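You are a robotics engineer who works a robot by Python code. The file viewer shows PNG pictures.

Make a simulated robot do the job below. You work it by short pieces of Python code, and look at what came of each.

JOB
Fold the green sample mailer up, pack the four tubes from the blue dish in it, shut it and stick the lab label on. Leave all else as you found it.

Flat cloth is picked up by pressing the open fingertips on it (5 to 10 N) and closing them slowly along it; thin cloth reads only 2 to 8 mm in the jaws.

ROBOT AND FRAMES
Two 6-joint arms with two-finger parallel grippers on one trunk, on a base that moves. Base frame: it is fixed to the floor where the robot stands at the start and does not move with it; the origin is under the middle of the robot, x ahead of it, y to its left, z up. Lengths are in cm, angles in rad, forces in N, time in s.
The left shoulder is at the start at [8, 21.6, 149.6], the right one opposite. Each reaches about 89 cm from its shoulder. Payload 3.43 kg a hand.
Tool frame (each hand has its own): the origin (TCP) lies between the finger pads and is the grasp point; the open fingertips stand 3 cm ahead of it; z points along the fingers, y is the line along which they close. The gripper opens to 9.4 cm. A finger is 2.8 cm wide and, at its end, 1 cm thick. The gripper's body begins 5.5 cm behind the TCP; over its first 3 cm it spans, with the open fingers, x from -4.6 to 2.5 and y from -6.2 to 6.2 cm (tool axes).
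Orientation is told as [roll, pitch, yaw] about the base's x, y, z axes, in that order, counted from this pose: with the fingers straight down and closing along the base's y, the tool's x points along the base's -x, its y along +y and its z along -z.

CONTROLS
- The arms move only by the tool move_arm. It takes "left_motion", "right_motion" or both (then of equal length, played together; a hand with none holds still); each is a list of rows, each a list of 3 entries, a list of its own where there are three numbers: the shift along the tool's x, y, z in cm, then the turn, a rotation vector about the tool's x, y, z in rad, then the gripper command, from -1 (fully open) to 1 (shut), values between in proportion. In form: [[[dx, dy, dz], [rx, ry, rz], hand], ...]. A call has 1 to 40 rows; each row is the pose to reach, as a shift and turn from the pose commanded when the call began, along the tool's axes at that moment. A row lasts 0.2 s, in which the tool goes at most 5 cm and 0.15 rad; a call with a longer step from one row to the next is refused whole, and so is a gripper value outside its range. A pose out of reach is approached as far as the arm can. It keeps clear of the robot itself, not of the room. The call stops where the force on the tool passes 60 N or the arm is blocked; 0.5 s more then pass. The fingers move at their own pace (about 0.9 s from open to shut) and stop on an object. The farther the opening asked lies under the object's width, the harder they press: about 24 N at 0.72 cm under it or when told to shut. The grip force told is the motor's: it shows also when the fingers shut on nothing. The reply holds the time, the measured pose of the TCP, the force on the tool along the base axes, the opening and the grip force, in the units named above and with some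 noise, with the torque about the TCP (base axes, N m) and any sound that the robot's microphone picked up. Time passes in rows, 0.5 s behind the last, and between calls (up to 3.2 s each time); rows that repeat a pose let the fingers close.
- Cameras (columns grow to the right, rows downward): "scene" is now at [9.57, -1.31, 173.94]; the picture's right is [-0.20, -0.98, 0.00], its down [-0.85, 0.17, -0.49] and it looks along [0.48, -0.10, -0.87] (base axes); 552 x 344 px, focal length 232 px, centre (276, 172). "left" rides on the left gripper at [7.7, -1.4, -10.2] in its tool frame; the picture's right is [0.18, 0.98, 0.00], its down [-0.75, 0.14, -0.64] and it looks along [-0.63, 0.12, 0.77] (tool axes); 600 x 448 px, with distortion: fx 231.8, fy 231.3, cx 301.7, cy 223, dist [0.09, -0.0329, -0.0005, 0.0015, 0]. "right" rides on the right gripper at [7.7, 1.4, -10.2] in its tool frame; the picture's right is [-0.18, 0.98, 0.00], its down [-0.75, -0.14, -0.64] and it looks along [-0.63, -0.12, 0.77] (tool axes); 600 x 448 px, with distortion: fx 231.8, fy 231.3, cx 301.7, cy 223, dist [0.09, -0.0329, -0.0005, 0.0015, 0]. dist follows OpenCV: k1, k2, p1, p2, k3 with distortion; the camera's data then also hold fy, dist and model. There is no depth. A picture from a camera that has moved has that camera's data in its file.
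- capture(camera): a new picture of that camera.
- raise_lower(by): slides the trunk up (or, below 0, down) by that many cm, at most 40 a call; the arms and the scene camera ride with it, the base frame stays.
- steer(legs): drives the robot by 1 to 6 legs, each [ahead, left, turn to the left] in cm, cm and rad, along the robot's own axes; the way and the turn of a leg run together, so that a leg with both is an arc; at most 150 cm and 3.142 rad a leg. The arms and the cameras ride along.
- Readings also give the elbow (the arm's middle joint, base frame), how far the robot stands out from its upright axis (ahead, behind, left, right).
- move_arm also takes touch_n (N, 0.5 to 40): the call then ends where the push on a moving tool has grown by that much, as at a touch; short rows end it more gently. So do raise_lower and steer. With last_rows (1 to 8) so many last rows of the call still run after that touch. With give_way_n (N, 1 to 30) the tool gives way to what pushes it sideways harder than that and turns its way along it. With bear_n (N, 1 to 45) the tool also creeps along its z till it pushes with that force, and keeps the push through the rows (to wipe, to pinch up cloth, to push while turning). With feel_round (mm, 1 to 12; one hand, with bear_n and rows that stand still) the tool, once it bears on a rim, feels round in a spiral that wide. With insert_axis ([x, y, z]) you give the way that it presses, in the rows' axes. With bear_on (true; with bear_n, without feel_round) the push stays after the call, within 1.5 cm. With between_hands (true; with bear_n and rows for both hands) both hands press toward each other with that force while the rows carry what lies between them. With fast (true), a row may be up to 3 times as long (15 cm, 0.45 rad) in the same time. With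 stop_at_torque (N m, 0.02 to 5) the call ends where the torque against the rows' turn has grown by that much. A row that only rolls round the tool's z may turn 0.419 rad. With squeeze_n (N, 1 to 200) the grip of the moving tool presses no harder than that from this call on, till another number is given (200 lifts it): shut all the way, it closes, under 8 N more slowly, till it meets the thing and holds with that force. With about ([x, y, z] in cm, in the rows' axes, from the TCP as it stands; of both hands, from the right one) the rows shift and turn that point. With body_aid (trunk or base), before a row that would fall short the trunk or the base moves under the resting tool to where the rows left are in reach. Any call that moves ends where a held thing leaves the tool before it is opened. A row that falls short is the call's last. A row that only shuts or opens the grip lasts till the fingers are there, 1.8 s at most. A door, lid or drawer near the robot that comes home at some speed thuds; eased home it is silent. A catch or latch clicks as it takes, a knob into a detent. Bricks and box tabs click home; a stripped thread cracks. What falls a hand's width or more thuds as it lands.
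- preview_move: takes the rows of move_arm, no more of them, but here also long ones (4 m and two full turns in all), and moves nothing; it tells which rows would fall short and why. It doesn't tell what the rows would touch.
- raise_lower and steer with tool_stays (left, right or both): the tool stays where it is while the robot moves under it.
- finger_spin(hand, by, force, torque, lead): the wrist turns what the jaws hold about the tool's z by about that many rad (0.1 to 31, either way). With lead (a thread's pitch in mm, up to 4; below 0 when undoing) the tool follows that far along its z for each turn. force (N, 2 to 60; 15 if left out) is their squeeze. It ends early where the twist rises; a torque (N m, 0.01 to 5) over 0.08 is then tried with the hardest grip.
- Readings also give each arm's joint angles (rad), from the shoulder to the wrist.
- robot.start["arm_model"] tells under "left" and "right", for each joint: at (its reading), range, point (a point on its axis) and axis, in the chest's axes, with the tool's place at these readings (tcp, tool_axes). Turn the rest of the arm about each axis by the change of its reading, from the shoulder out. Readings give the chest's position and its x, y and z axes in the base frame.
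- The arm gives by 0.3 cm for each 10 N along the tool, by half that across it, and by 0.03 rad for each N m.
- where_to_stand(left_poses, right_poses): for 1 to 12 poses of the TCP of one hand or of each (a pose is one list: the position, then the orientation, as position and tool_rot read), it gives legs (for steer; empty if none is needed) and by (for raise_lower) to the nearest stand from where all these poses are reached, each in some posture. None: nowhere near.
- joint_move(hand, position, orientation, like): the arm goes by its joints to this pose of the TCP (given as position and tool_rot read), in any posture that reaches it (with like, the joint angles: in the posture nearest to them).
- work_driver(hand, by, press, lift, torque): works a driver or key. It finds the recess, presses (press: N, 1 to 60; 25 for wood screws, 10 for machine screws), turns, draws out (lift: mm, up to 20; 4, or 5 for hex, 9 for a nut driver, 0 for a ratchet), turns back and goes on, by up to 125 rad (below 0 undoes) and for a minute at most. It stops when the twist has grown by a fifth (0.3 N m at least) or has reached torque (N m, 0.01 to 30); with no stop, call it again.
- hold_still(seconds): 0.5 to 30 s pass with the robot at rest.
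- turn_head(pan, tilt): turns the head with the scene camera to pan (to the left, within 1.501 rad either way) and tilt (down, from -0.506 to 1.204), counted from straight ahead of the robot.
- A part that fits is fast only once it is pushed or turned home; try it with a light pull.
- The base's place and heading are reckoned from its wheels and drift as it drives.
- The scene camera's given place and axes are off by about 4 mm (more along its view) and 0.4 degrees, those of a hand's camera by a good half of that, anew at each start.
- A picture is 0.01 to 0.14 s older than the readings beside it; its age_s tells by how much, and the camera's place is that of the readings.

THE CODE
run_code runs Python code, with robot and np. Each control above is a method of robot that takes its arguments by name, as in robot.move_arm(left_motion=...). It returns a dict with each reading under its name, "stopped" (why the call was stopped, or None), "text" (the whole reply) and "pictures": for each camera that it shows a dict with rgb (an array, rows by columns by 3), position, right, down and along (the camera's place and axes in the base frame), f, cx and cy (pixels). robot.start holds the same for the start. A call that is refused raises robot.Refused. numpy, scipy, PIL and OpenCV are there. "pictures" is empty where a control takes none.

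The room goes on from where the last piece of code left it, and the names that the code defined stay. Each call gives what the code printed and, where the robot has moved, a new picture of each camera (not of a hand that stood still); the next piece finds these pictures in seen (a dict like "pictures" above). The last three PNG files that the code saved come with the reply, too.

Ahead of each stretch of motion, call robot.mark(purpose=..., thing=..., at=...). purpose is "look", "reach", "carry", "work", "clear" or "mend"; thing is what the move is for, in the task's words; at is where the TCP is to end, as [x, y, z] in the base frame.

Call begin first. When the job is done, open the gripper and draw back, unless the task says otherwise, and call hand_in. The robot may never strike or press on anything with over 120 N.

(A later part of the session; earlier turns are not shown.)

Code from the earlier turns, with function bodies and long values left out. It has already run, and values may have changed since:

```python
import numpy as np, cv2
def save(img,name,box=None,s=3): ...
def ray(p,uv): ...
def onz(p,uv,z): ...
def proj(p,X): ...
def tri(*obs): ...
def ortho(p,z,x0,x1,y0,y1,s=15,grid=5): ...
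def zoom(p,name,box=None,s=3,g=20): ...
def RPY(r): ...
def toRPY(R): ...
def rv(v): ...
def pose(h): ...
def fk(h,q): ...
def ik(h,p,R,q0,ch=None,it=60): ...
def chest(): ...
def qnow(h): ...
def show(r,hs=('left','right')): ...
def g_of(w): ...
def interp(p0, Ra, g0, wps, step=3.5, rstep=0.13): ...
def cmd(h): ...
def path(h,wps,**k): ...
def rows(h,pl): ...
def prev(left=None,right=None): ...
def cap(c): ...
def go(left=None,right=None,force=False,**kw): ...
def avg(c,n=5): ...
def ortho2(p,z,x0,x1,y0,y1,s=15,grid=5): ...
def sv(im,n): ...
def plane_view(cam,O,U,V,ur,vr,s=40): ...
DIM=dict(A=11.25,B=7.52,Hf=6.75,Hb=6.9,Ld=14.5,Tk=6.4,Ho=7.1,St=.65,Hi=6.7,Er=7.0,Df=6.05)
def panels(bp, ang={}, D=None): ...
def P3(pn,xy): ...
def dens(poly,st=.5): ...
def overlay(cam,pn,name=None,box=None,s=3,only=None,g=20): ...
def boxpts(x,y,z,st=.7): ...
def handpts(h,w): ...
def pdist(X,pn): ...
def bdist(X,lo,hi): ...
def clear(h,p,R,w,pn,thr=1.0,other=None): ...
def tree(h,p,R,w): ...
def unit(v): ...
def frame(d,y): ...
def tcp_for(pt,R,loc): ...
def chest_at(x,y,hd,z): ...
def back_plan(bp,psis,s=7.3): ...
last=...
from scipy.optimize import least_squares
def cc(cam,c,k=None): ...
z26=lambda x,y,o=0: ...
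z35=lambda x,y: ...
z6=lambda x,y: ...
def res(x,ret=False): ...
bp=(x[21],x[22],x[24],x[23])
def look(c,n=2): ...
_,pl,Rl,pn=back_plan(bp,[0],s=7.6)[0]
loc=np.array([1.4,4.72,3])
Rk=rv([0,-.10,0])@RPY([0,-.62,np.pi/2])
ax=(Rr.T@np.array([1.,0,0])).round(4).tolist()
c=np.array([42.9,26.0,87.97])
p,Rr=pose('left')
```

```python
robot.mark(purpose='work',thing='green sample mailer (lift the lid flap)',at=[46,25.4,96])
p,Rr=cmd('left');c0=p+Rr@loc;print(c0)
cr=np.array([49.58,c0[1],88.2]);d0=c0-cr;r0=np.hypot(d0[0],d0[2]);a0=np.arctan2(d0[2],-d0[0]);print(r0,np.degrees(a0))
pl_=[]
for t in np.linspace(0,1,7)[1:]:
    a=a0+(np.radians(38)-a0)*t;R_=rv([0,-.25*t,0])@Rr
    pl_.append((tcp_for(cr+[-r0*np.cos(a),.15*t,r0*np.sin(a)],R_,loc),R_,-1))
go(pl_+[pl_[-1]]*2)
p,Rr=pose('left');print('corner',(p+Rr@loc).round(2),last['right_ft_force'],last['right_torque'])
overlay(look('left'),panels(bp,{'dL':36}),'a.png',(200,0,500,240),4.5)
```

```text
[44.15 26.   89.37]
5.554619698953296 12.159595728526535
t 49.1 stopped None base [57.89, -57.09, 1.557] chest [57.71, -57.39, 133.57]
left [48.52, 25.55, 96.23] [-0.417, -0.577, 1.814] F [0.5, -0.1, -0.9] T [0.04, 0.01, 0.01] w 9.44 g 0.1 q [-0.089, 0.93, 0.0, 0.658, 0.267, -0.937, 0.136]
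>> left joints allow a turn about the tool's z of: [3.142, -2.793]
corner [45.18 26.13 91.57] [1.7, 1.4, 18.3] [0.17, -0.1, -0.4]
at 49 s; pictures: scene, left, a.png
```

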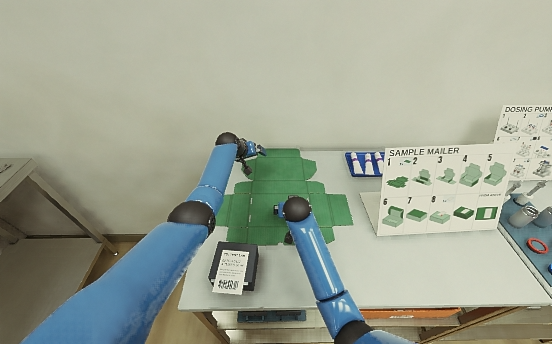

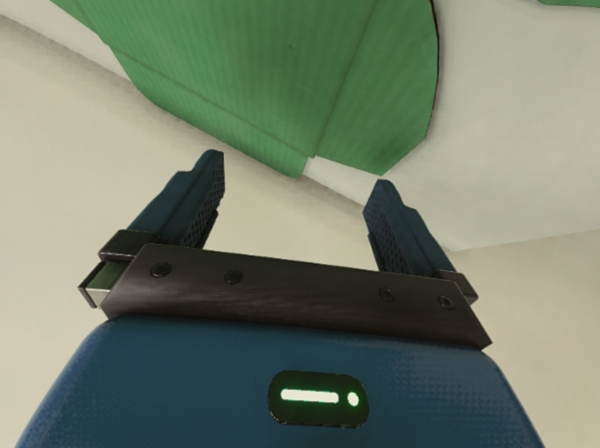

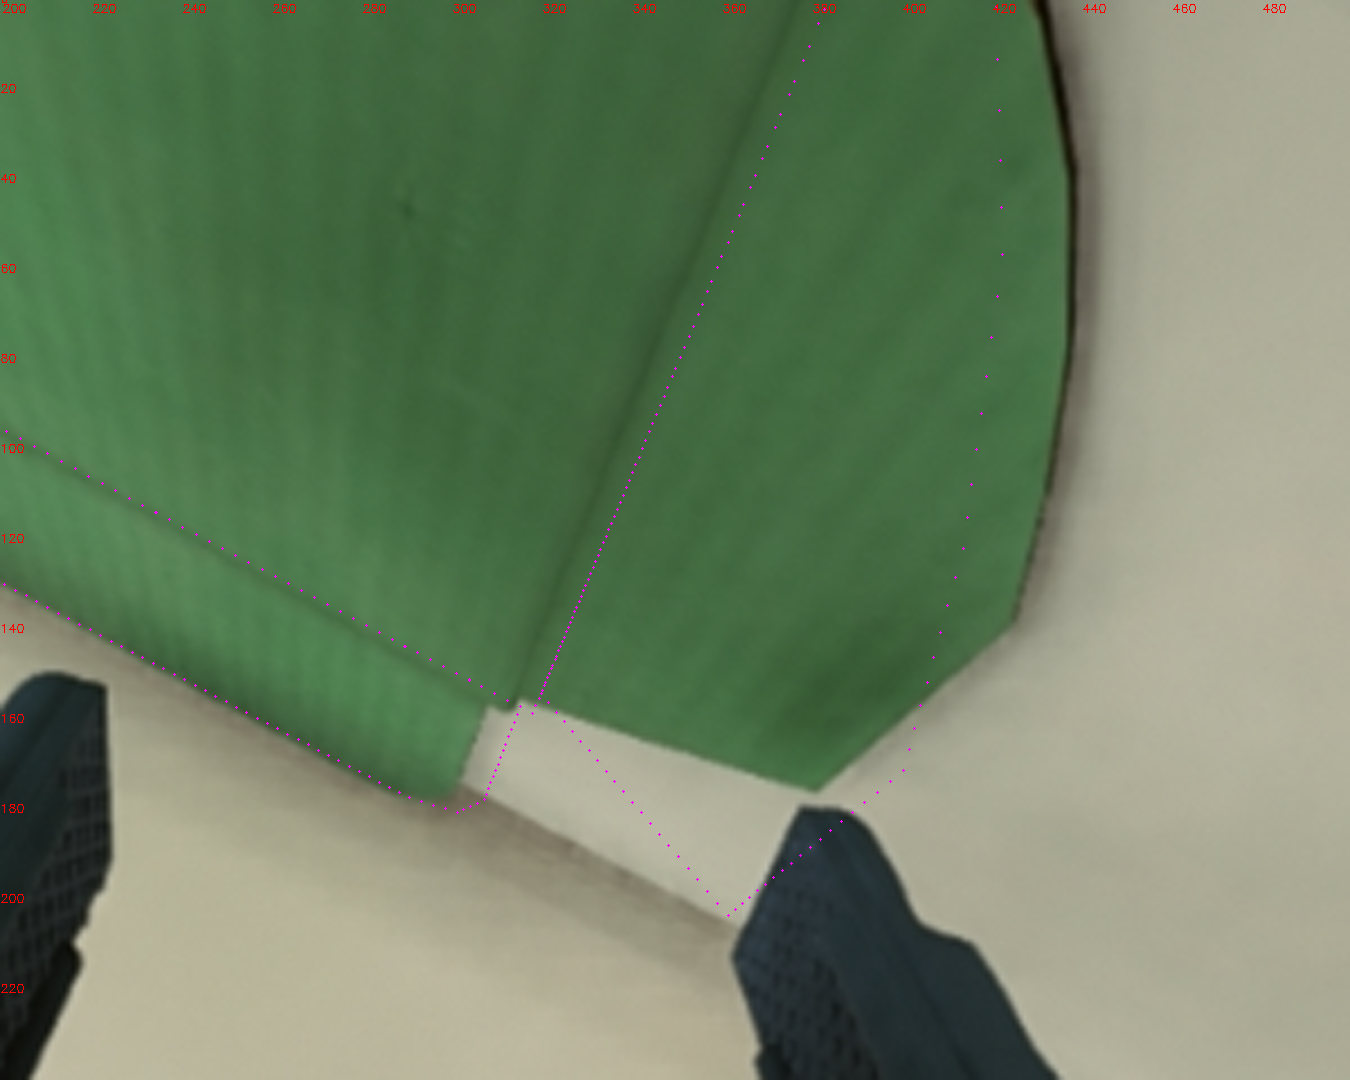

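```python
def fit(obs,bp,ang,free,fixz=True,sig=None):
    # obs: (cam,panel,local xy,uv[,w]); free: names of angles, and 'x','y','yaw','z'
    keys={'x':0,'y':1,'z':2,'yaw':3,'rx':4,'ry':5}
    bp=list(bp)+[0]*(6-len(bp))
    def un(x):
        b=list(bp);a=dict(ang)
        for k,v in zip(free,x):
            if k in keys:b[keys[k]]=v
            else:a[k]=v
        return tuple(b),a
    x0=np.array([bp[keys[k]] if k in keys else ang.get(k,0) for k in free],float)
    def res(x):
        b,a=un(x);pn=panels(b,a)
        return np.r_[np.ravel([(proj(o[0],P3(pn[o[1]],o[2]))[0]-o[3]) for o in obs]),(x-x0)*.01]
    f=least_squares(res,x0,loss='soft_l1');b,a=un(f.x)
    print('fit',np.round(b,3),{k:round(float(v),1) for k,v in a.items()},'res',np.abs(res(f.x)[:2*len(obs)]).reshape(-1,2).max(1).round(1))
    return b,a
def Z(box,s): return lambda x,y:(box[0]+x/s-.5,box[1]+y/s-.5)
Lq=look('left');Rq=look('right');Sq=look('scene')
z=Z((200,0),4.5);F=DIM['Df']
o=[(Lq,'dL',(6.2,F),z(1015,620)),(Lq,'dL',(11.7,F),z(817,792)),(Lq,'dL',(13.7,0),z(520,700)),(Lq,'tuck',(-DIM['A']+1.15,0),z(486,707))]
overlay(Rq,panels(bp),'a.png',(0,60,600,280),2.6)
overlay(Sq,panels(bp),'b.png',(195,130,400,260),7)
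```

```text
at 49 s; pictures: a.png, b.png
```

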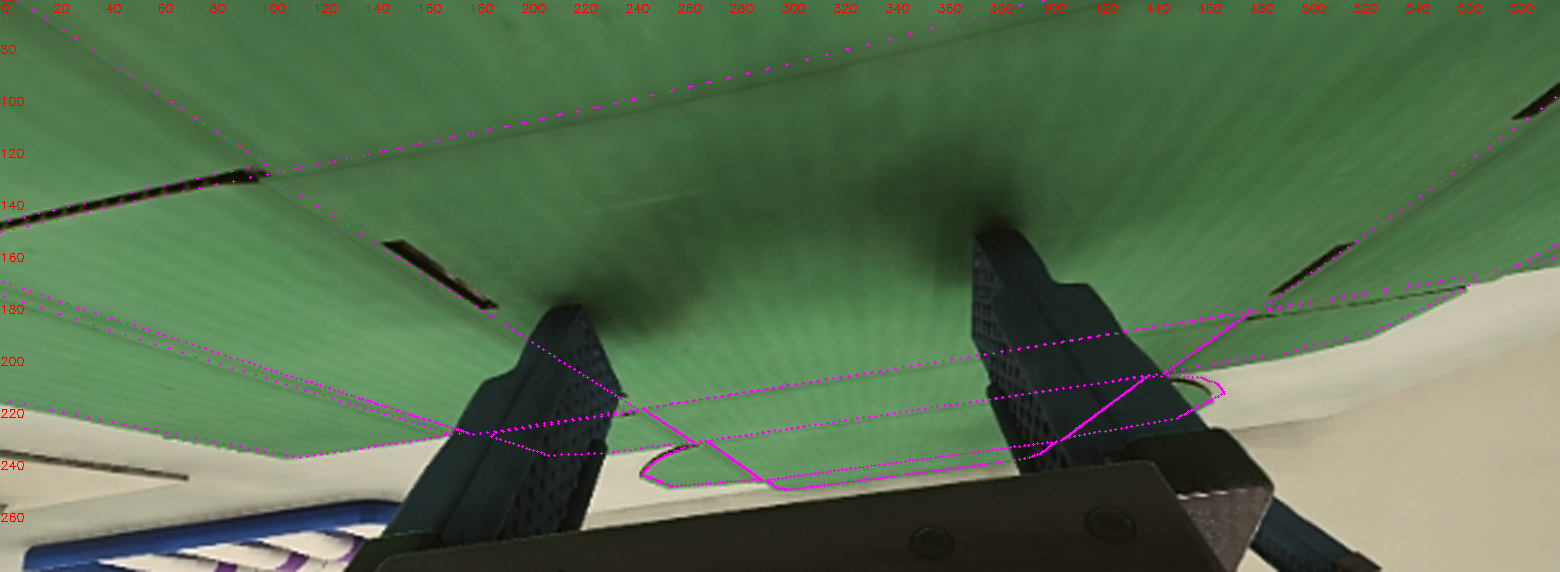

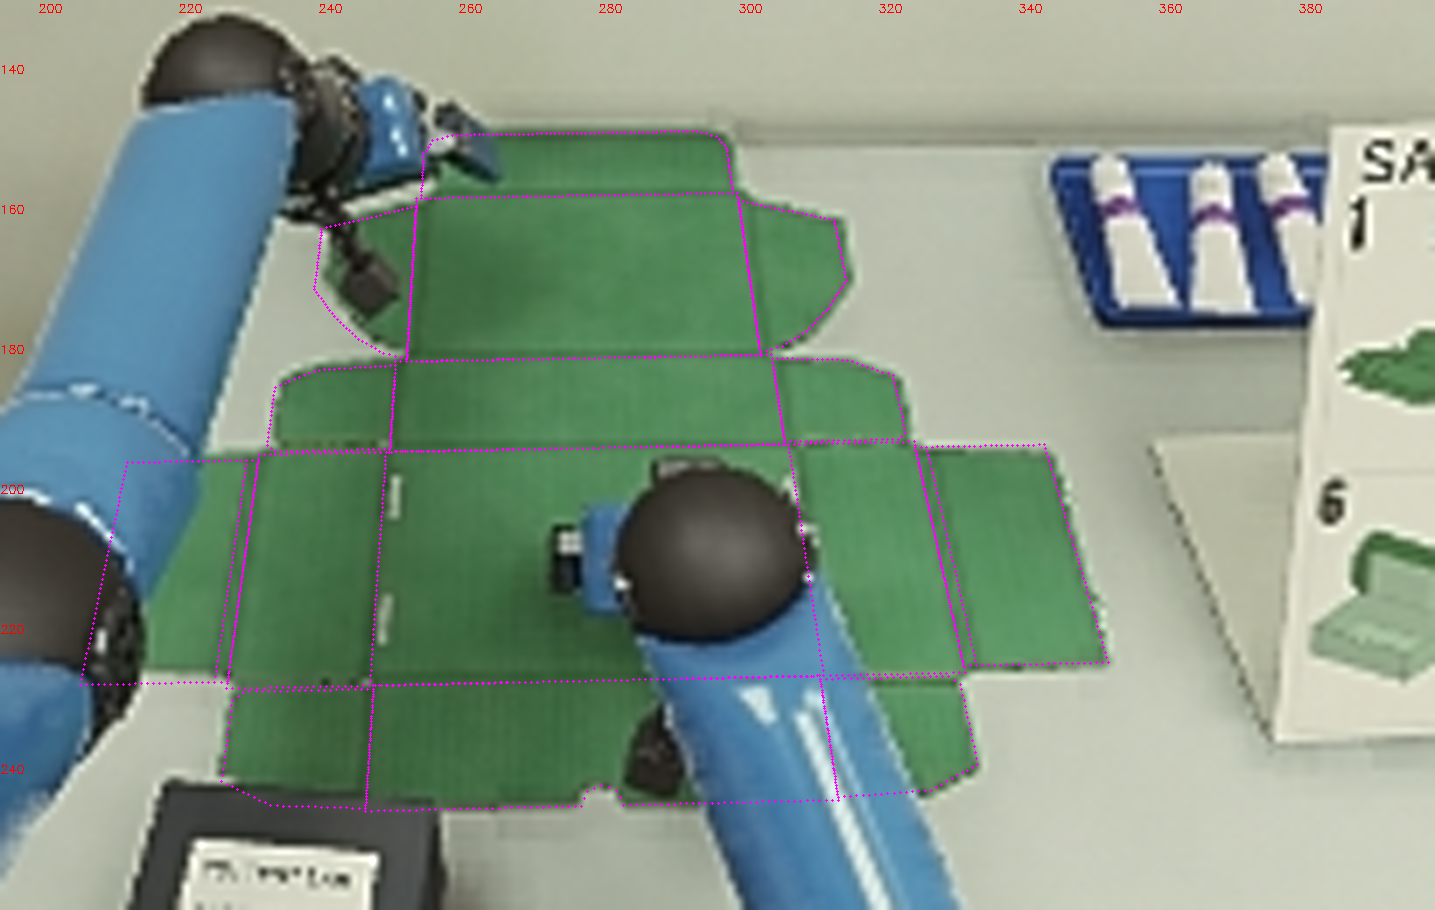

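```python
z=Z((0,60),2.6);A=DIM['A'];B=DIM['B']
o+=[(Rq,'base',(A,-B),z(265,177)),(Rq,'iR',(-(B-.4),DIM['Hi']),z(288,458)),(Rq,'base',(-A,B+.1),z(1243,320))]
bp,ang=fit(o,bp,{'dL':4},['x','y','yaw','dL'])
overlay(Lq,panels(bp,ang),'a.png',(100,0,600,240),3)
```

```text
fit [60.194  4.703 88.218 -0.006  0.     0.   ] {'dL': 2.9} res [0.8 0.6 2.3 2.  0.3 1.5 1.4]
at 49 s; pictures: a.png
```

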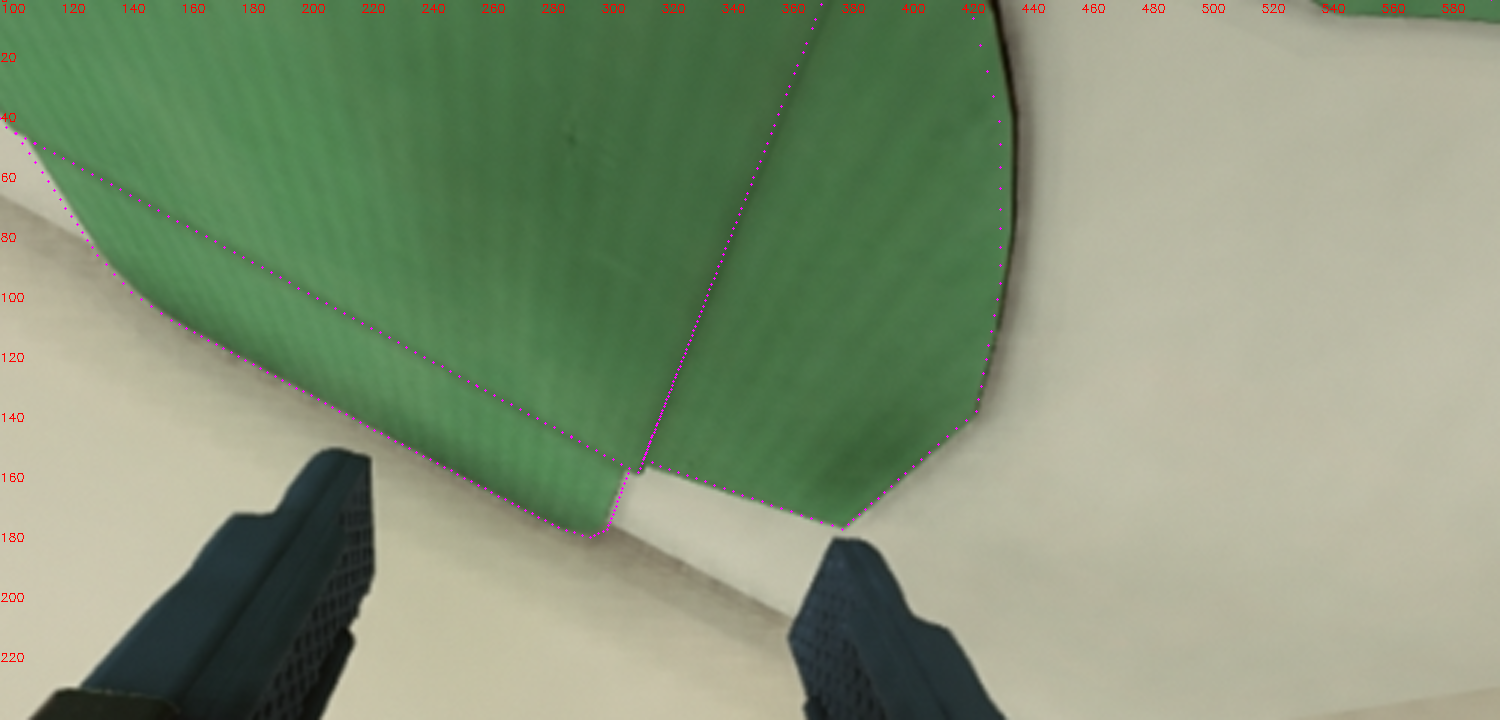

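```python
pn=panels(bp,ang);cr=P3(pn['dL'],(7.6,0));e0=P3(pn['dL'],(7.6,F));print(cr,e0)
Rk=rv([0,-.13,0])@RPY([0,-.68,np.pi/2])
c=np.array([e0[0]-.55,e0[1]-.3,88.08])
robot.mark(purpose='mend',thing='green sample mailer (edge of the lid flap)',at=tcp_for(c,Rk,loc).tolist())
go(path('left',[(tcp_for(c+[-.1,0,1.2],Rk,loc),Rk,-1,3),(tcp_for(c,Rk,loc),Rk,-1,3),(tcp_for(c+[.8,0,0],Rk,loc),Rk,-1,3),(tcp_for(c+[.8,0,0],Rk,loc),Rk,-1,2)]))
p,Rr=pose('left');print('corner',(p+Rr@loc).round(2),last['right_ft_force'],last['right_torque'])
overlay(look('left'),pn,'a.png',(320,130,440,230),10)
```

```text
[49.736 26.772 88.218] [43.724 26.808 88.524]
t 51.4 stopped None base [57.88, -57.09, 1.559] chest [57.66, -57.42, 133.58]
left [48.18, 25.88, 91.93] [-0.167, -0.679, 1.674] F [-3.7, -0.2, 1.6] T [0.0, 0.26, 0.05] w 9.44 g 0.2 q [-0.141, 0.962, 0.0, 0.456, 0.002, -0.726, 0.201]
>> left joints allow a turn about the tool's z of: [3.142, -2.793]
corner [43.92 26.71 88.14] [3.0, 1.8, 17.4] [0.13, -0.1, -0.37]
at 51 s; pictures: scene, left, a.png
```

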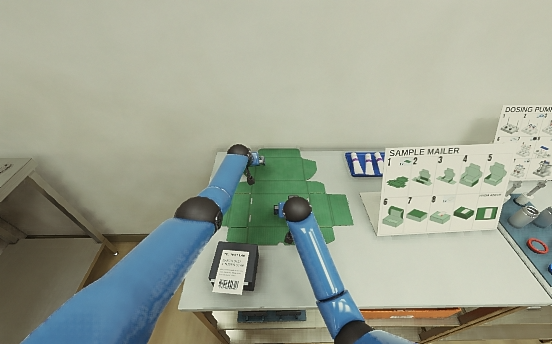

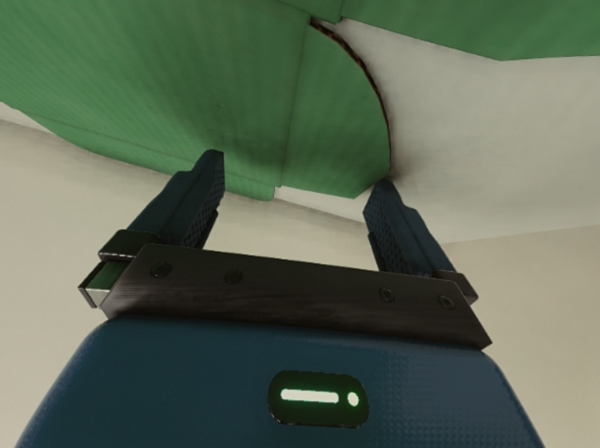

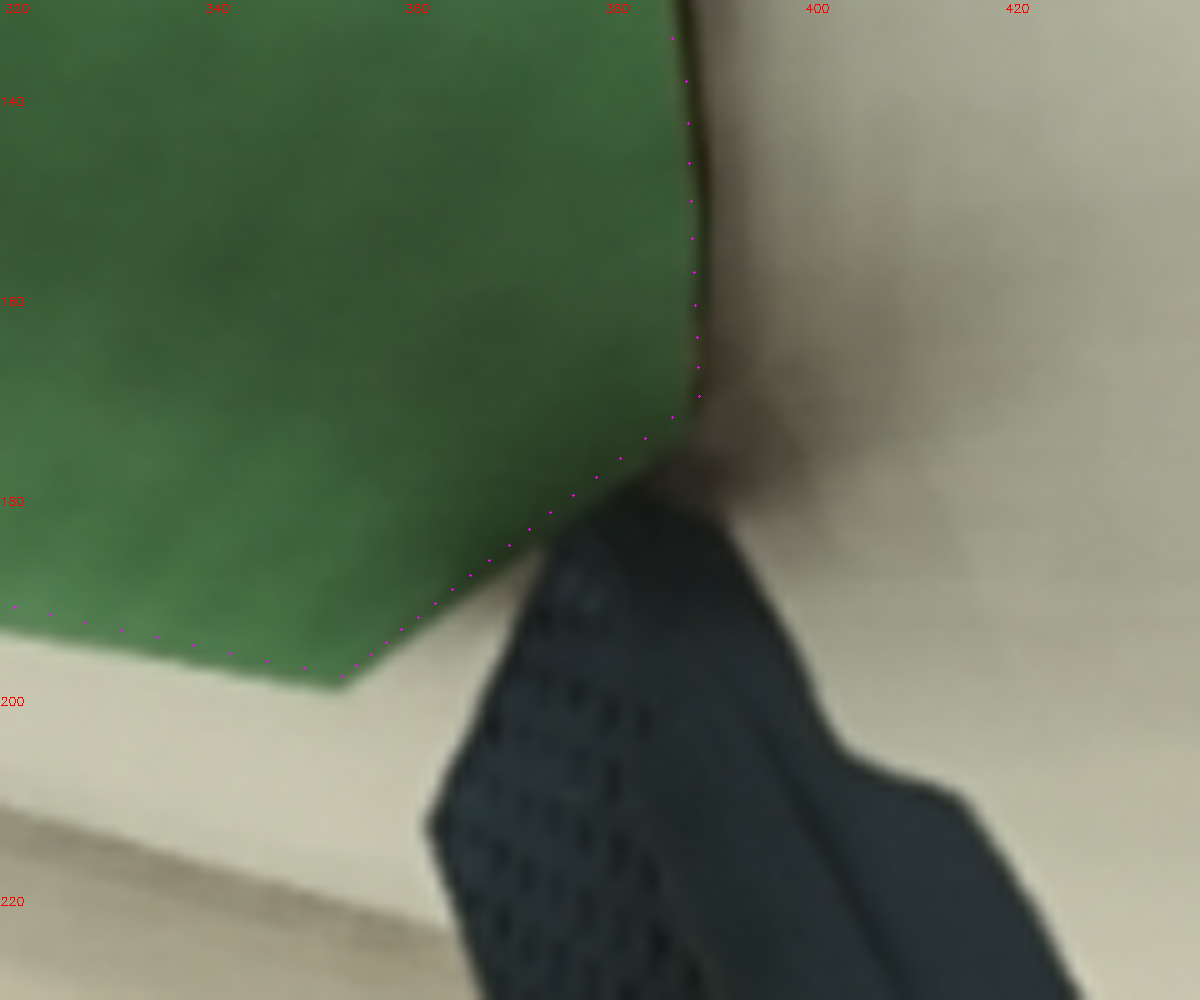

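```python
robot.mark(purpose='work',thing='green sample mailer (lift the lid)',at=[45,25.8,96.3])
p,Rr=cmd('left');c0=p+Rr@loc;print(c0)
pl_=[]
for a,rho,r_ in ((1.5,8,5.72),(5,11,5.62),(9,16,5.55),(13,22,5.48),(16,28,5.4),(19,34,5.3),(21,40,5.15),(22.5,45,4.95),(23,49,4.7)):
    R_=rv([0,-np.radians(rho),0])@RPY([0,-.68,np.pi/2]);a=np.radians(a)
    pl_.append((tcp_for([49.8-r_*np.cos(a),c0[1]+.1,88.2+r_*np.sin(a)],R_,loc),R_,-1))
go(pl_+[pl_[-1]]*2)
p,Rr=pose('left');print('corner',(p+Rr@loc).round(2),last['right_ft_force'],last['right_torque'])
Lq=look('left');overlay(Lq,panels(bp,{'dL':25}),'a.png',(200,0,500,240),4.5)
```

```text
[43.974 26.508 88.08 ]
t 53.7 stopped None base [57.89, -57.09, 1.557] chest [57.68, -57.38, 133.57]
left [46.05, 25.92, 95.67] [-0.973, -0.43, 2.112] F [-3.4, 0.2, -1.2] T [-0.01, 0.16, -0.03] w 9.44 g 0.0 q [0.051, 0.949, 0.0, 0.435, 1.0, -0.81, -0.23]
>> left joints allow a turn about the tool's z of: [2.793, -3.142]
corner [45.35 26.74 90.01] [3.2, 1.0, 18.5] [0.17, -0.1, -0.42]
at 54 s; pictures: scene, left, a.png
```

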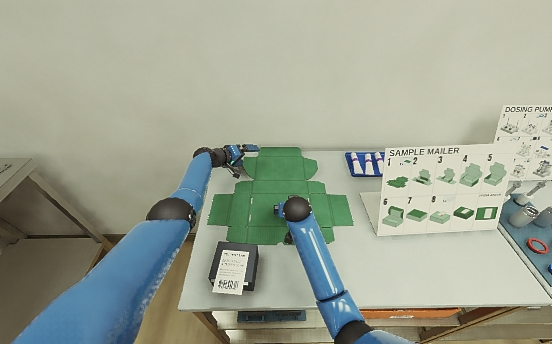

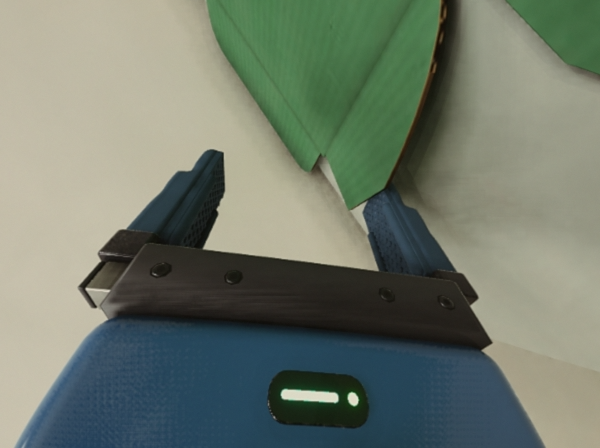

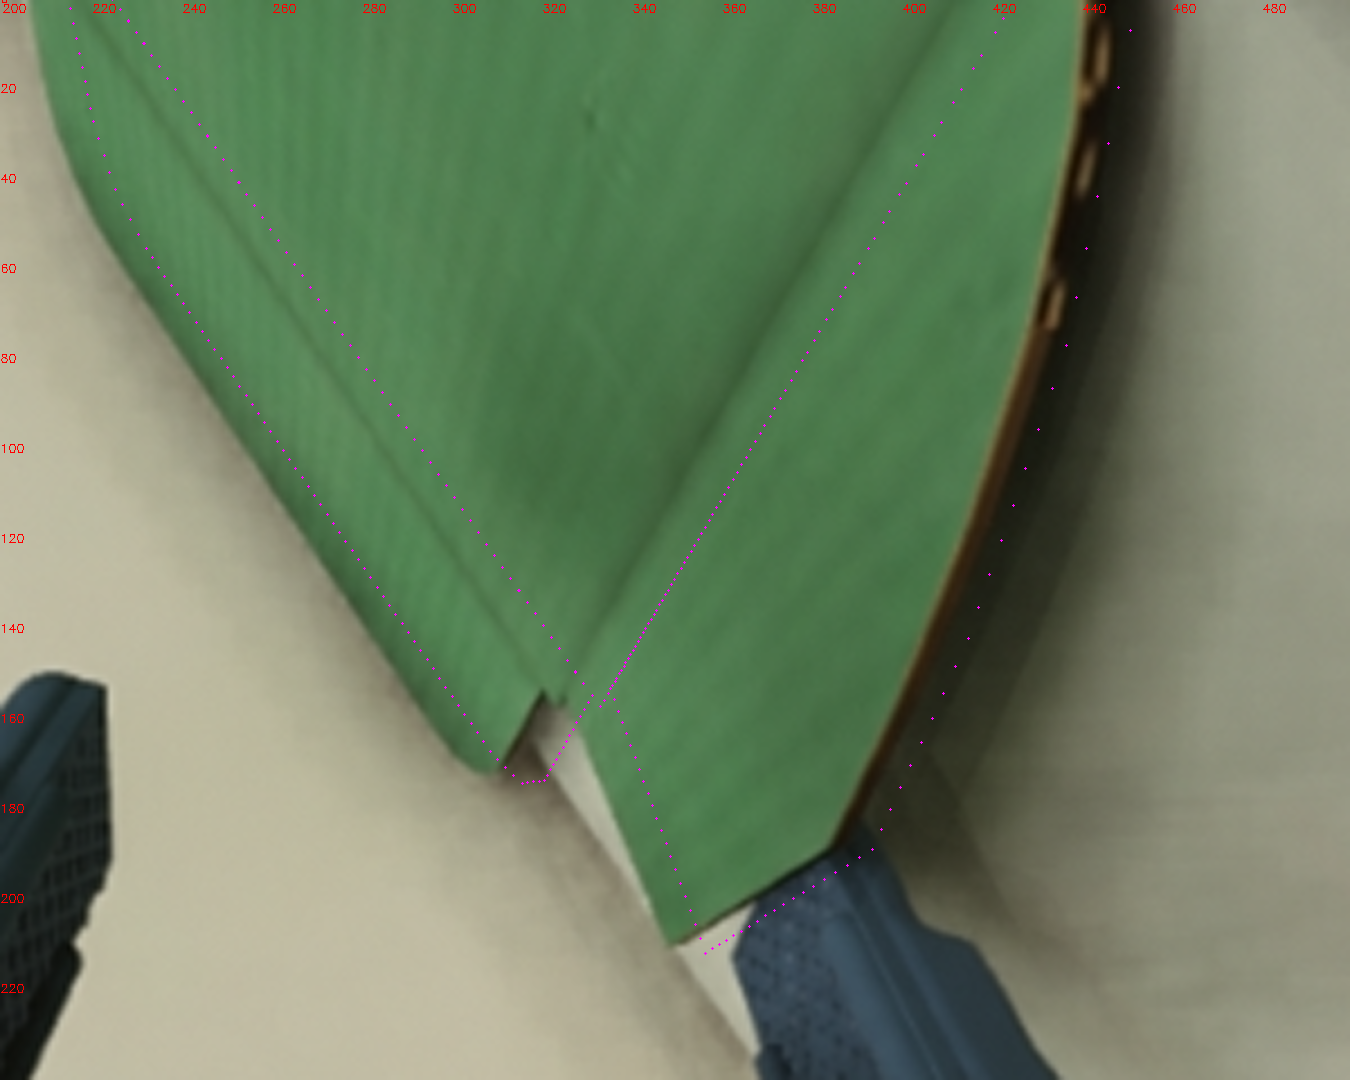

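```python
z=Z((200,0),4.5)
o=[(Lq,'dL',(6.2,F),z(831,846)),(Lq,'dL',(11.7,F),z(675,942)),(Lq,'tuck',(-DIM['A']+1.15,0),z(543,690)),(Lq,'lid',(-DIM['A']+.85,DIM['Ld']),z(562,705))]
Rq=look('right');overlay(Rq,panels(bp),'a.png',(0,60,600,280),2.6)
z=Z((0,60),2.6)
o+=[(Rq,'base',(A,-B),z(263,177))]
bp_,ang=fit(o,bp,{'dL':25,'back':2},['yaw','dL','back'])
pn=panels(bp_,ang);p,Rr=pose('left')
for s_ in (6.2,7,8,9,10): print(s_,(Rr.T@(P3(pn['dL'],(s_,F))-p)).round(2))
```

```text
fit [60.194  4.703 88.218 -0.025  0.     0.   ] {'dL': 23.5, 'back': 1.6} res [0.6 1.2 2.1 0.4 5.1]
6.2 [1.5  4.47 1.36]
7 [0.88 4.45 1.87]
8 [0.1  4.42 2.49]
9 [-0.68  4.38  3.12]
10 [-1.46  4.35  3.75]
at 54 s; pictures: a.png
```

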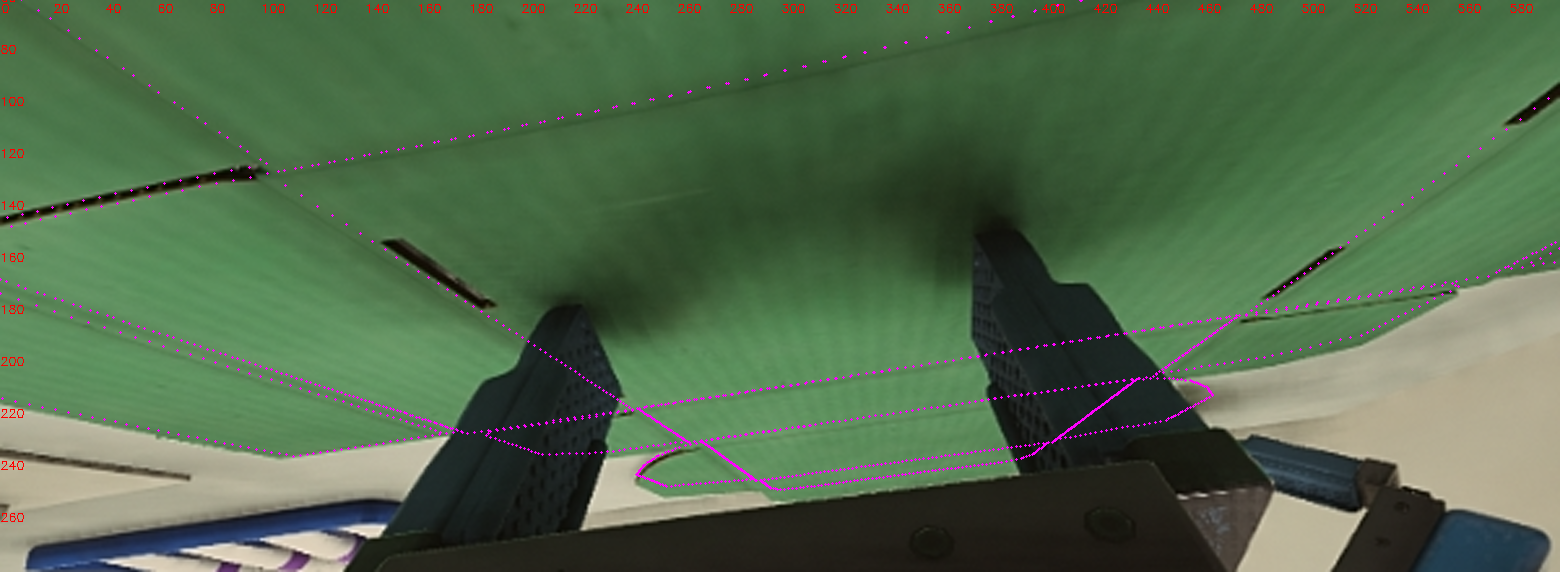

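```python
o+=[(Rq,'iR',(-(B-.4),DIM['Hi']),z(284,458)),(Rq,'base',(-A,B+.1),z(1233,322))]
bp,ang=fit(o,bp,{'dL':25,'back':2},['x','y','yaw','dL','back'])
def back_pose(psi,dl=21):
    pn=panels(bp,{'back':psi,'dL':dl});c=P3(pn['dL'],(7.4,F));Rl_=pn['lid'][0]
    t=np.clip((psi-8)/82,0,1); d=(1-t)*np.array([.6,.63,-.49])+t*np.array([.56,.52,-.64])
    R_=frame(d,np.cross(Rl_[:,1],d)); k=np.clip((psi-2)/20,0,1)
    return tcp_for(c,R_,(.55,4.55,2.0-1.2*k)),R_,pn
for psi in (2,8,20,45,70,100,120,130):
    p_,R_,pn_=back_pose(psi);print(psi,p_.round(1),clear('left',p_,R_,9.4,pn_,other=tree('right',*pose('right'),9.4)),clear('right',*pose('right'),9.4,{k:pn_[k] for k in('lid','back','tuck','dR','ebR')},2))
go(path('left',[(*back_pose(psi)[:2],-1) for psi in np.arange(6,71,5.3)]))
print(last['right_ft_force'],last['right_torque'])
```

```text
fit [60.398  4.876 88.218 -0.018  0.     0.   ] {'dL': 23.0, 'back': 1.5} res [1.4 0.8 2.1 0.4 0.3 0.6 1.2]
2 [46.1 25.9 95.5] ['f+/dL 0.2'] ['f+/table 0.2', 'f-/table 0.2']
8 [46.6 25.4 96.7] ['f+/dL 0.2'] ['f+/table 0.2', 'f-/table 0.2']
20 [47.3 24.2 98.7] ['f+/dL 0.2'] ['f+/table 0.2', 'f-/table 0.2']
45 [ 47.7  19.3 102.5] ['f+/dL 0.2'] ['f+/table 0.2', 'f-/table 0.2']
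70 [ 47.6  12.8 104.2] ['f+/dL 0.2'] ['f+/table 0.2', 'f-/table 0.2']
100 [ 46.8   4.2 102.2] ['f+/dL 0.2'] ['f+/table 0.2', 'f-/table 0.2']
120 [45.2 -0.7 98.2] ['f+/dL 0.0'] ['f+/table 0.2', 'f-/table 0.2']
130 [44.  -2.3 95.6] ['f+/dL 0.0', 'f-/disp 1.1', 'body/disp 0.9'] ['f+/table 0.2', 'f-/table 0.2', 'body/lid 0.6', 'body/tuck 0.5', 'body/dR 1.1']
t 56.8 stopped None base [57.88, -57.09, 1.557] chest [57.71, -57.4, 133.57]
left [47.63, 13.03, 104.21] [-0.333, -0.873, 1.19] F [0.0, 0.6, 0.2] T [-0.02, 0.0, 0.01] w 9.44 g 0.1 q [0.023, 0.524, 0.0, 1.564, 0.627, -1.398, -0.428]
>> left joints allow a turn about the tool's z of: [2.443, -3.316]
[1.8, 0.2, 17.3] [0.15, -0.12, -0.43]
at 57 s; pictures: scene, left
```

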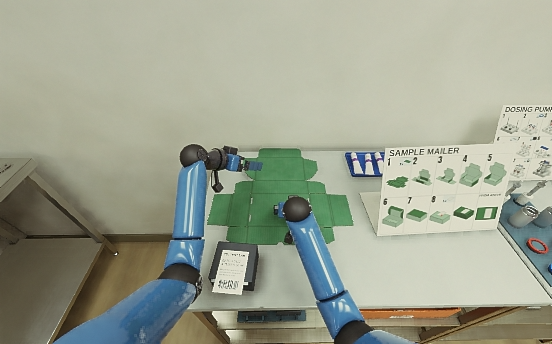

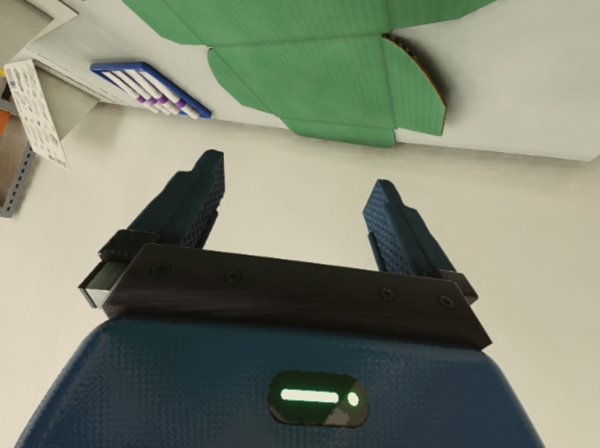

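```python
Lq=look('left');Rq=look('right')
overlay(Lq,panels(bp,{'dL':35}),'a.png',(120,0,520,180),3.8)
overlay(Rq,panels(bp,{'dL':35}),'b.png',(180,160,560,280),4)
```

```text
at 57 s; pictures: a.png, b.png
```

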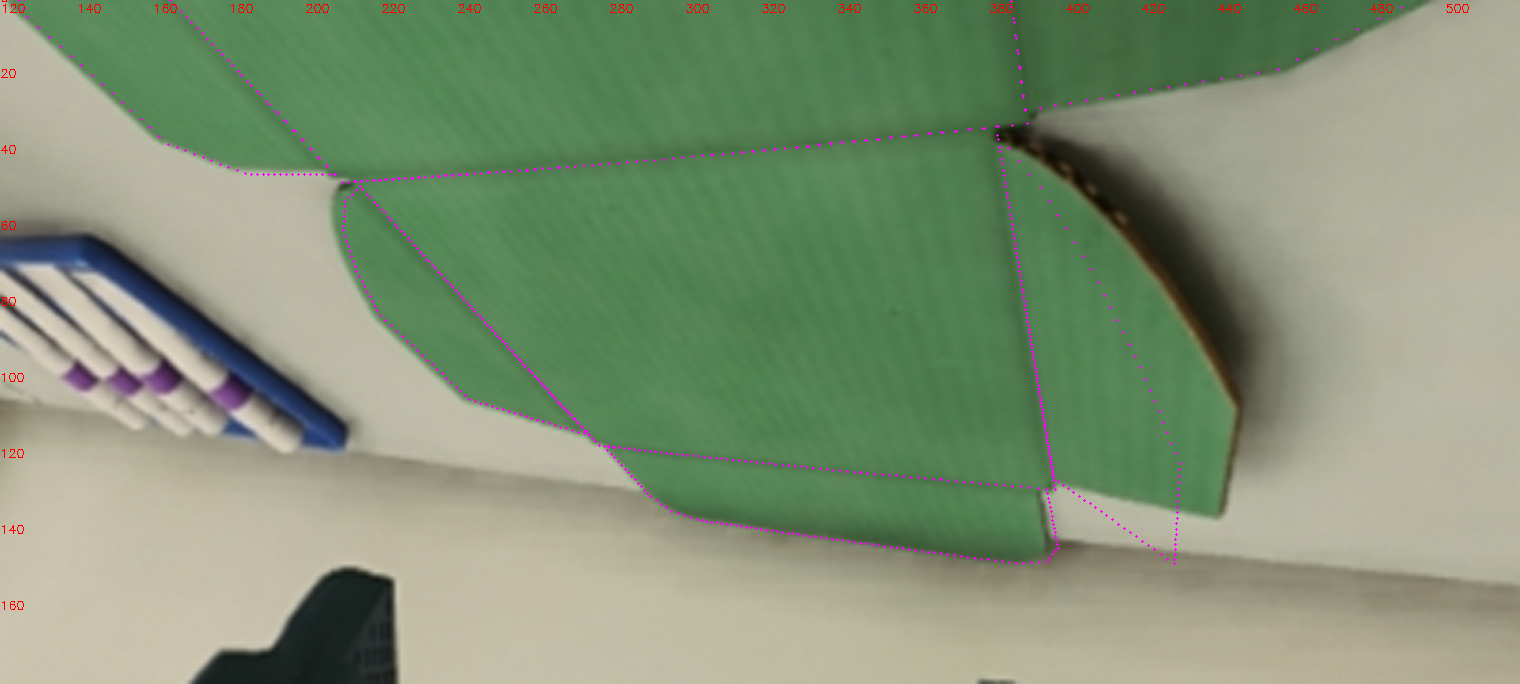

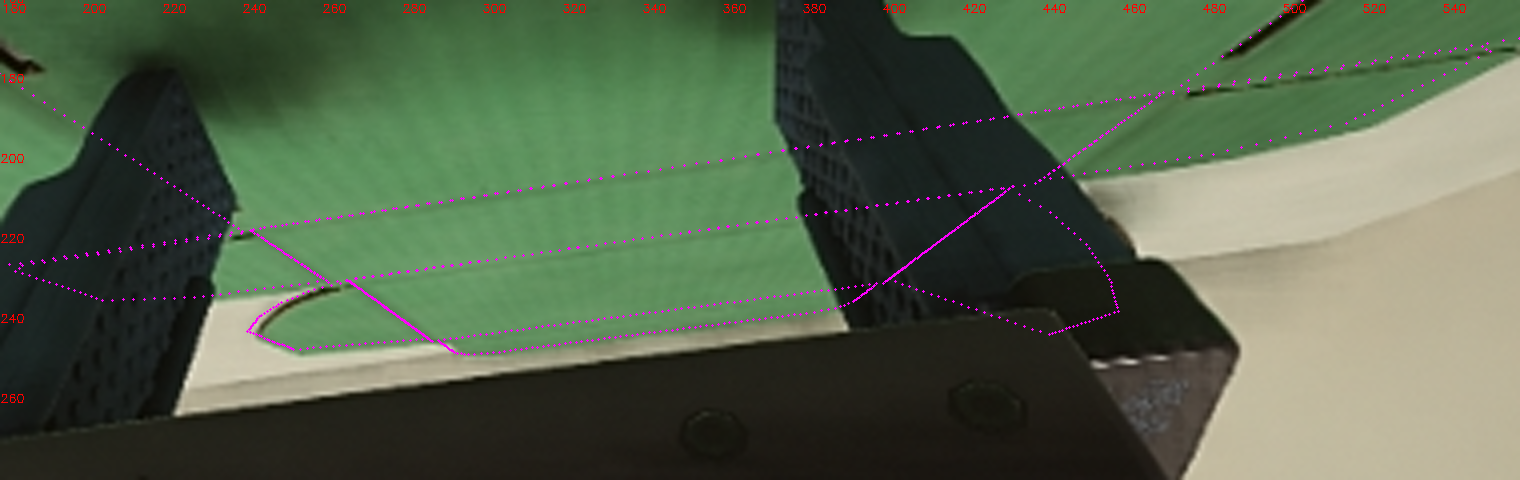

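```python
z=Z((120,0),3.8);l_=A-.85
o=[(Lq,'dL',(6.2,F),z(1238,405)),(Lq,'dL',(11.7,F),z(1220,517)),(Lq,'tuck',(-A+1.15,0),z(1038,490)),(Lq,'dR',(-11.7,F),z(466,400)),(Lq,'dR',(-6.2,F),z(378,318)),(Lq,'back',(-A+.2,DIM['Hb']),z(1037,124)),(Lq,'ebL',(6.35,4.5),z(1287,71))]
z=Z((180,160),4);o+=[(Rq,'base',(-A,B+.1),z(1185,96))]
bp,ang=fit(o,bp,{'dL':15},['x','y','yaw','dL'])
def back_pose(psi,s=5.0,lev=2.0,sg=28,w=9.4,gam=None):
    pn=panels(bp,{'back':psi,'dL':sg});c=P3(pn['dL'],(s,lev,-.3));u_,r_,n_=pn['lid'][0].T
    g=np.radians(np.interp(psi,[0,12,90,130],[47,44,-18,-35]) if gam is None else gam);sg=np.radians(sg)
    m=n_*np.cos(sg)+u_*np.sin(sg);d=np.cos(g)*(u_*np.cos(sg)-n_*np.sin(sg))+np.sin(g)*r_
    R_=frame(d,-m);return tcp_for(c,R_,(0,w/2,3)),R_,pn
def wof(psi): return float(np.interp(psi,[60,100],[9.4,5]))
q=qnow('left');oth=tree('right',*pose('right'),9.4)
for psi in (3,8,20,35,50,70,90,110,120,130):
    p_,R_,pn_=back_pose(psi,w=wof(psi));q,e,pts=ik('left',p_,R_,q);print(psi,p_.round(1),q.round(2),round(e,2),pts[2].round(0),clear('left',p_,R_,wof(psi),pn_,other=oth))
```

```text
fit [60.122  4.791 88.218 -0.028  0.     0.   ] {'dL': 18.8} res [1.  0.7 2.2 1.  1.9 0.9 0.2 1.2]
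3 [48.5 22.1 94.5] [ 0.03  0.66  0.81  1.25 -0.74 -0.23] 0.0 [ 36. -24. 107.] ['f+/ebL 0.9', 'f+/dL 0.3', 'f+/table 0.1']
8 [48.4 21.5 95.3] [ 0.03  0.63  0.85  1.32 -0.75 -0.33] 0.0 [ 36. -25. 107.] ['f+/ebL 1.0', 'f+/dL 0.3']
20 [48.2 20.1 97.2] [ 0.07  0.61  0.89  1.45 -0.86 -0.55] 0.01 [ 35. -25. 106.] ['f+/dL 0.3']
35 [47.8 17.8 99.3] [ 0.11  0.61  0.93  1.48 -1.05 -0.74] 0.01 [ 34. -25. 106.] ['f+/dL 0.3']
50 [ 47.5  15.1 100.8] [ 0.14  0.58  1.04  1.43 -1.2  -0.87] 0.0 [ 34. -26. 105.] ['f+/dL 0.3']
70 [ 47.1  11.4 101.5] [ 0.16  0.51  1.23  1.32 -1.33 -1.03] 0.0 [ 33. -28. 104.] ['f+/dL 0.3']
90 [ 46.6   8.  101. ] [ 0.16  0.4   1.47  1.17 -1.38 -1.19] 0.0 [ 34. -32. 102.] ['f+/dL 0.3']
110 [46.4  4.3 99.2] [ 0.16  0.22  1.65  1.16 -1.26 -1.47] 0.0 [ 35. -38.  99.] ['f+/dL 0.3']
120 [46.5  2.4 97.8] [ 0.16  0.13  1.7   1.18 -1.17 -1.64] 0.01 [ 35. -41.  98.] ['f+/dL 0.3']
130 [46.5  0.8 96.1] [ 0.15  0.04  1.72  1.23 -1.06 -1.85] 0.01 [ 36. -44.  98.] ['f+/dL 0.3', 'body/disp 1.4', 'cam/iL 0.8', 'cam/table -0.7']
at 57 s; pictures: none, as the robot has not moved
```

```python
def gam(psi): return float(np.interp(psi,[0,12,90,130],[47,44,-20,-52]))
def bpz(psi): return back_pose(psi,w=wof(psi),gam=gam(psi),lev=float(np.interp(psi,[50,110],[1.8,2.6])))
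for psi in (90,110,120,130):
    p_,R_,pn_=bpz(psi);q,e,pts=ik('left',p_,R_,q);print(psi,p_.round(1),q.round(2),round(e,2),pts[2].round(0),clear('left',p_,R_,wof(psi),pn_,other=oth))
p3,R3_,_=bpz(3);p3=p3+[0,0,.15]
w0=p3+[-6.0,1.3,0]
lp=path('left',[(w0+[0,-2,4],R3_,-1),(w0,R3_,-1,3),(w0+[3,-.2,0],R3_,-1,3),(p3,R3_,-1,3)])
pn=panels(bp,ang)
for a,b,g in lp[:-5]:
    c_=clear('left',a,b,9.4,pn,.6)
    if c_:print(a.round(1),c_)
robot.mark(purpose='mend',thing='green sample mailer (finger under the lid flap)',at=p3.tolist())
go(lp)
robot.mark(purpose='work',thing='green sample mailer (fold the back wall up)',at=bpz(128)[0].tolist())
go(path('left',[(*bpz(psi)[:2],-1) for psi in np.arange(7,46,4.3)]))
print(last['right_ft_force'],last['right_torque'])
```

```text
90 [ 46.4   7.8 101.1] [ 0.16  0.4   1.49  1.14 -1.4  -1.16] 0.0 [ 34. -32. 102.] ['f+/dL 0.3']
110 [46.1  4.  99.6] [ 0.14  0.22  1.75  0.95 -1.33 -1.31] 0.0 [ 35. -37.  99.] ['f+/dL 0.3']
120 [46.3  2.1 98.2] [ 0.1   0.12  1.86  0.85 -1.22 -1.39] 0.0 [ 36. -41.  98.] ['f+/dL 0.3']
130 [46.5  0.4 96.5] [ 0.05  0.    1.92  0.75 -1.05 -1.45] 0.01 [ 36. -45.  97.] ['f+/dL 0.3', 'body/disp 1.4']
[42.7 23.4 94.6] ['f+/table 0.2']
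[43.7 23.3 94.6] ['f+/table 0.2']
t 60.6 stopped None base [57.88, -57.09, 1.559] chest [57.69, -57.37, 133.57]
left [48.57, 21.91, 94.5] [-1.256, -0.384, 2.299] F [-1.6, 0.7, -0.1] T [0.02, 0.09, -0.01] w 9.44 g 0.0 q [0.026, 0.653, 0.0, 0.819, 1.244, -0.74, -0.225]
>> left joints allow a turn about the tool's z of: [2.793, -3.142]
t 63.0 stopped None base [57.88, -57.09, 1.557] chest [57.69, -57.36, 133.58]
left [47.86, 16.08, 100.57] [-1.399, -0.895, 1.963] F [-0.3, 1.4, -1.3] T [0.04, 0.04, 0.0] w 9.44 g 0.0 q [0.124, 0.597, 0.0, 0.99, 1.447, -1.159, -0.838]
>> left joints allow a turn about the tool's z of: [2.094, -3.84]
[2.7, -2.1, 18.3] [0.08, -0.11, -0.07]
at 63 s; pictures: scene, left
```

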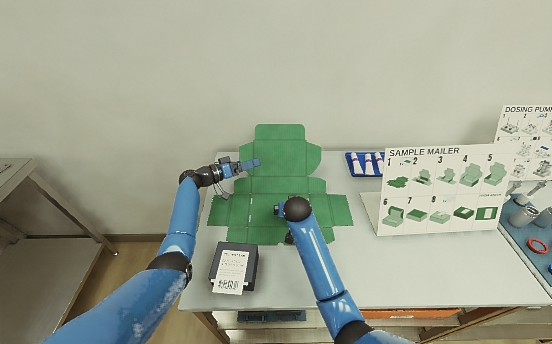

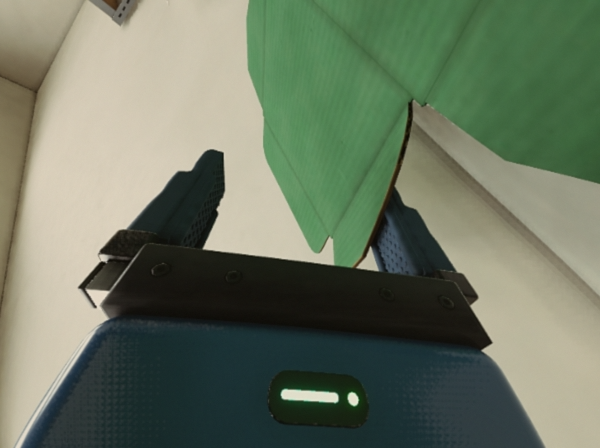

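```python
Lq=look('left');Rq=look('right');Sq=look('scene')
a_={'back':40,'lid':10,'dL':30}
overlay(Lq,panels(bp,a_),'a.png',(200,0,600,300),3.5)
overlay(Sq,panels(bp,a_),'b.png',(195,110,400,260),7)
overlay(Rq,panels(bp,a_),'c.png',(120,160,600,300),3.2)
```

```text
at 63 s; pictures: a.png, b.png, c.png
```

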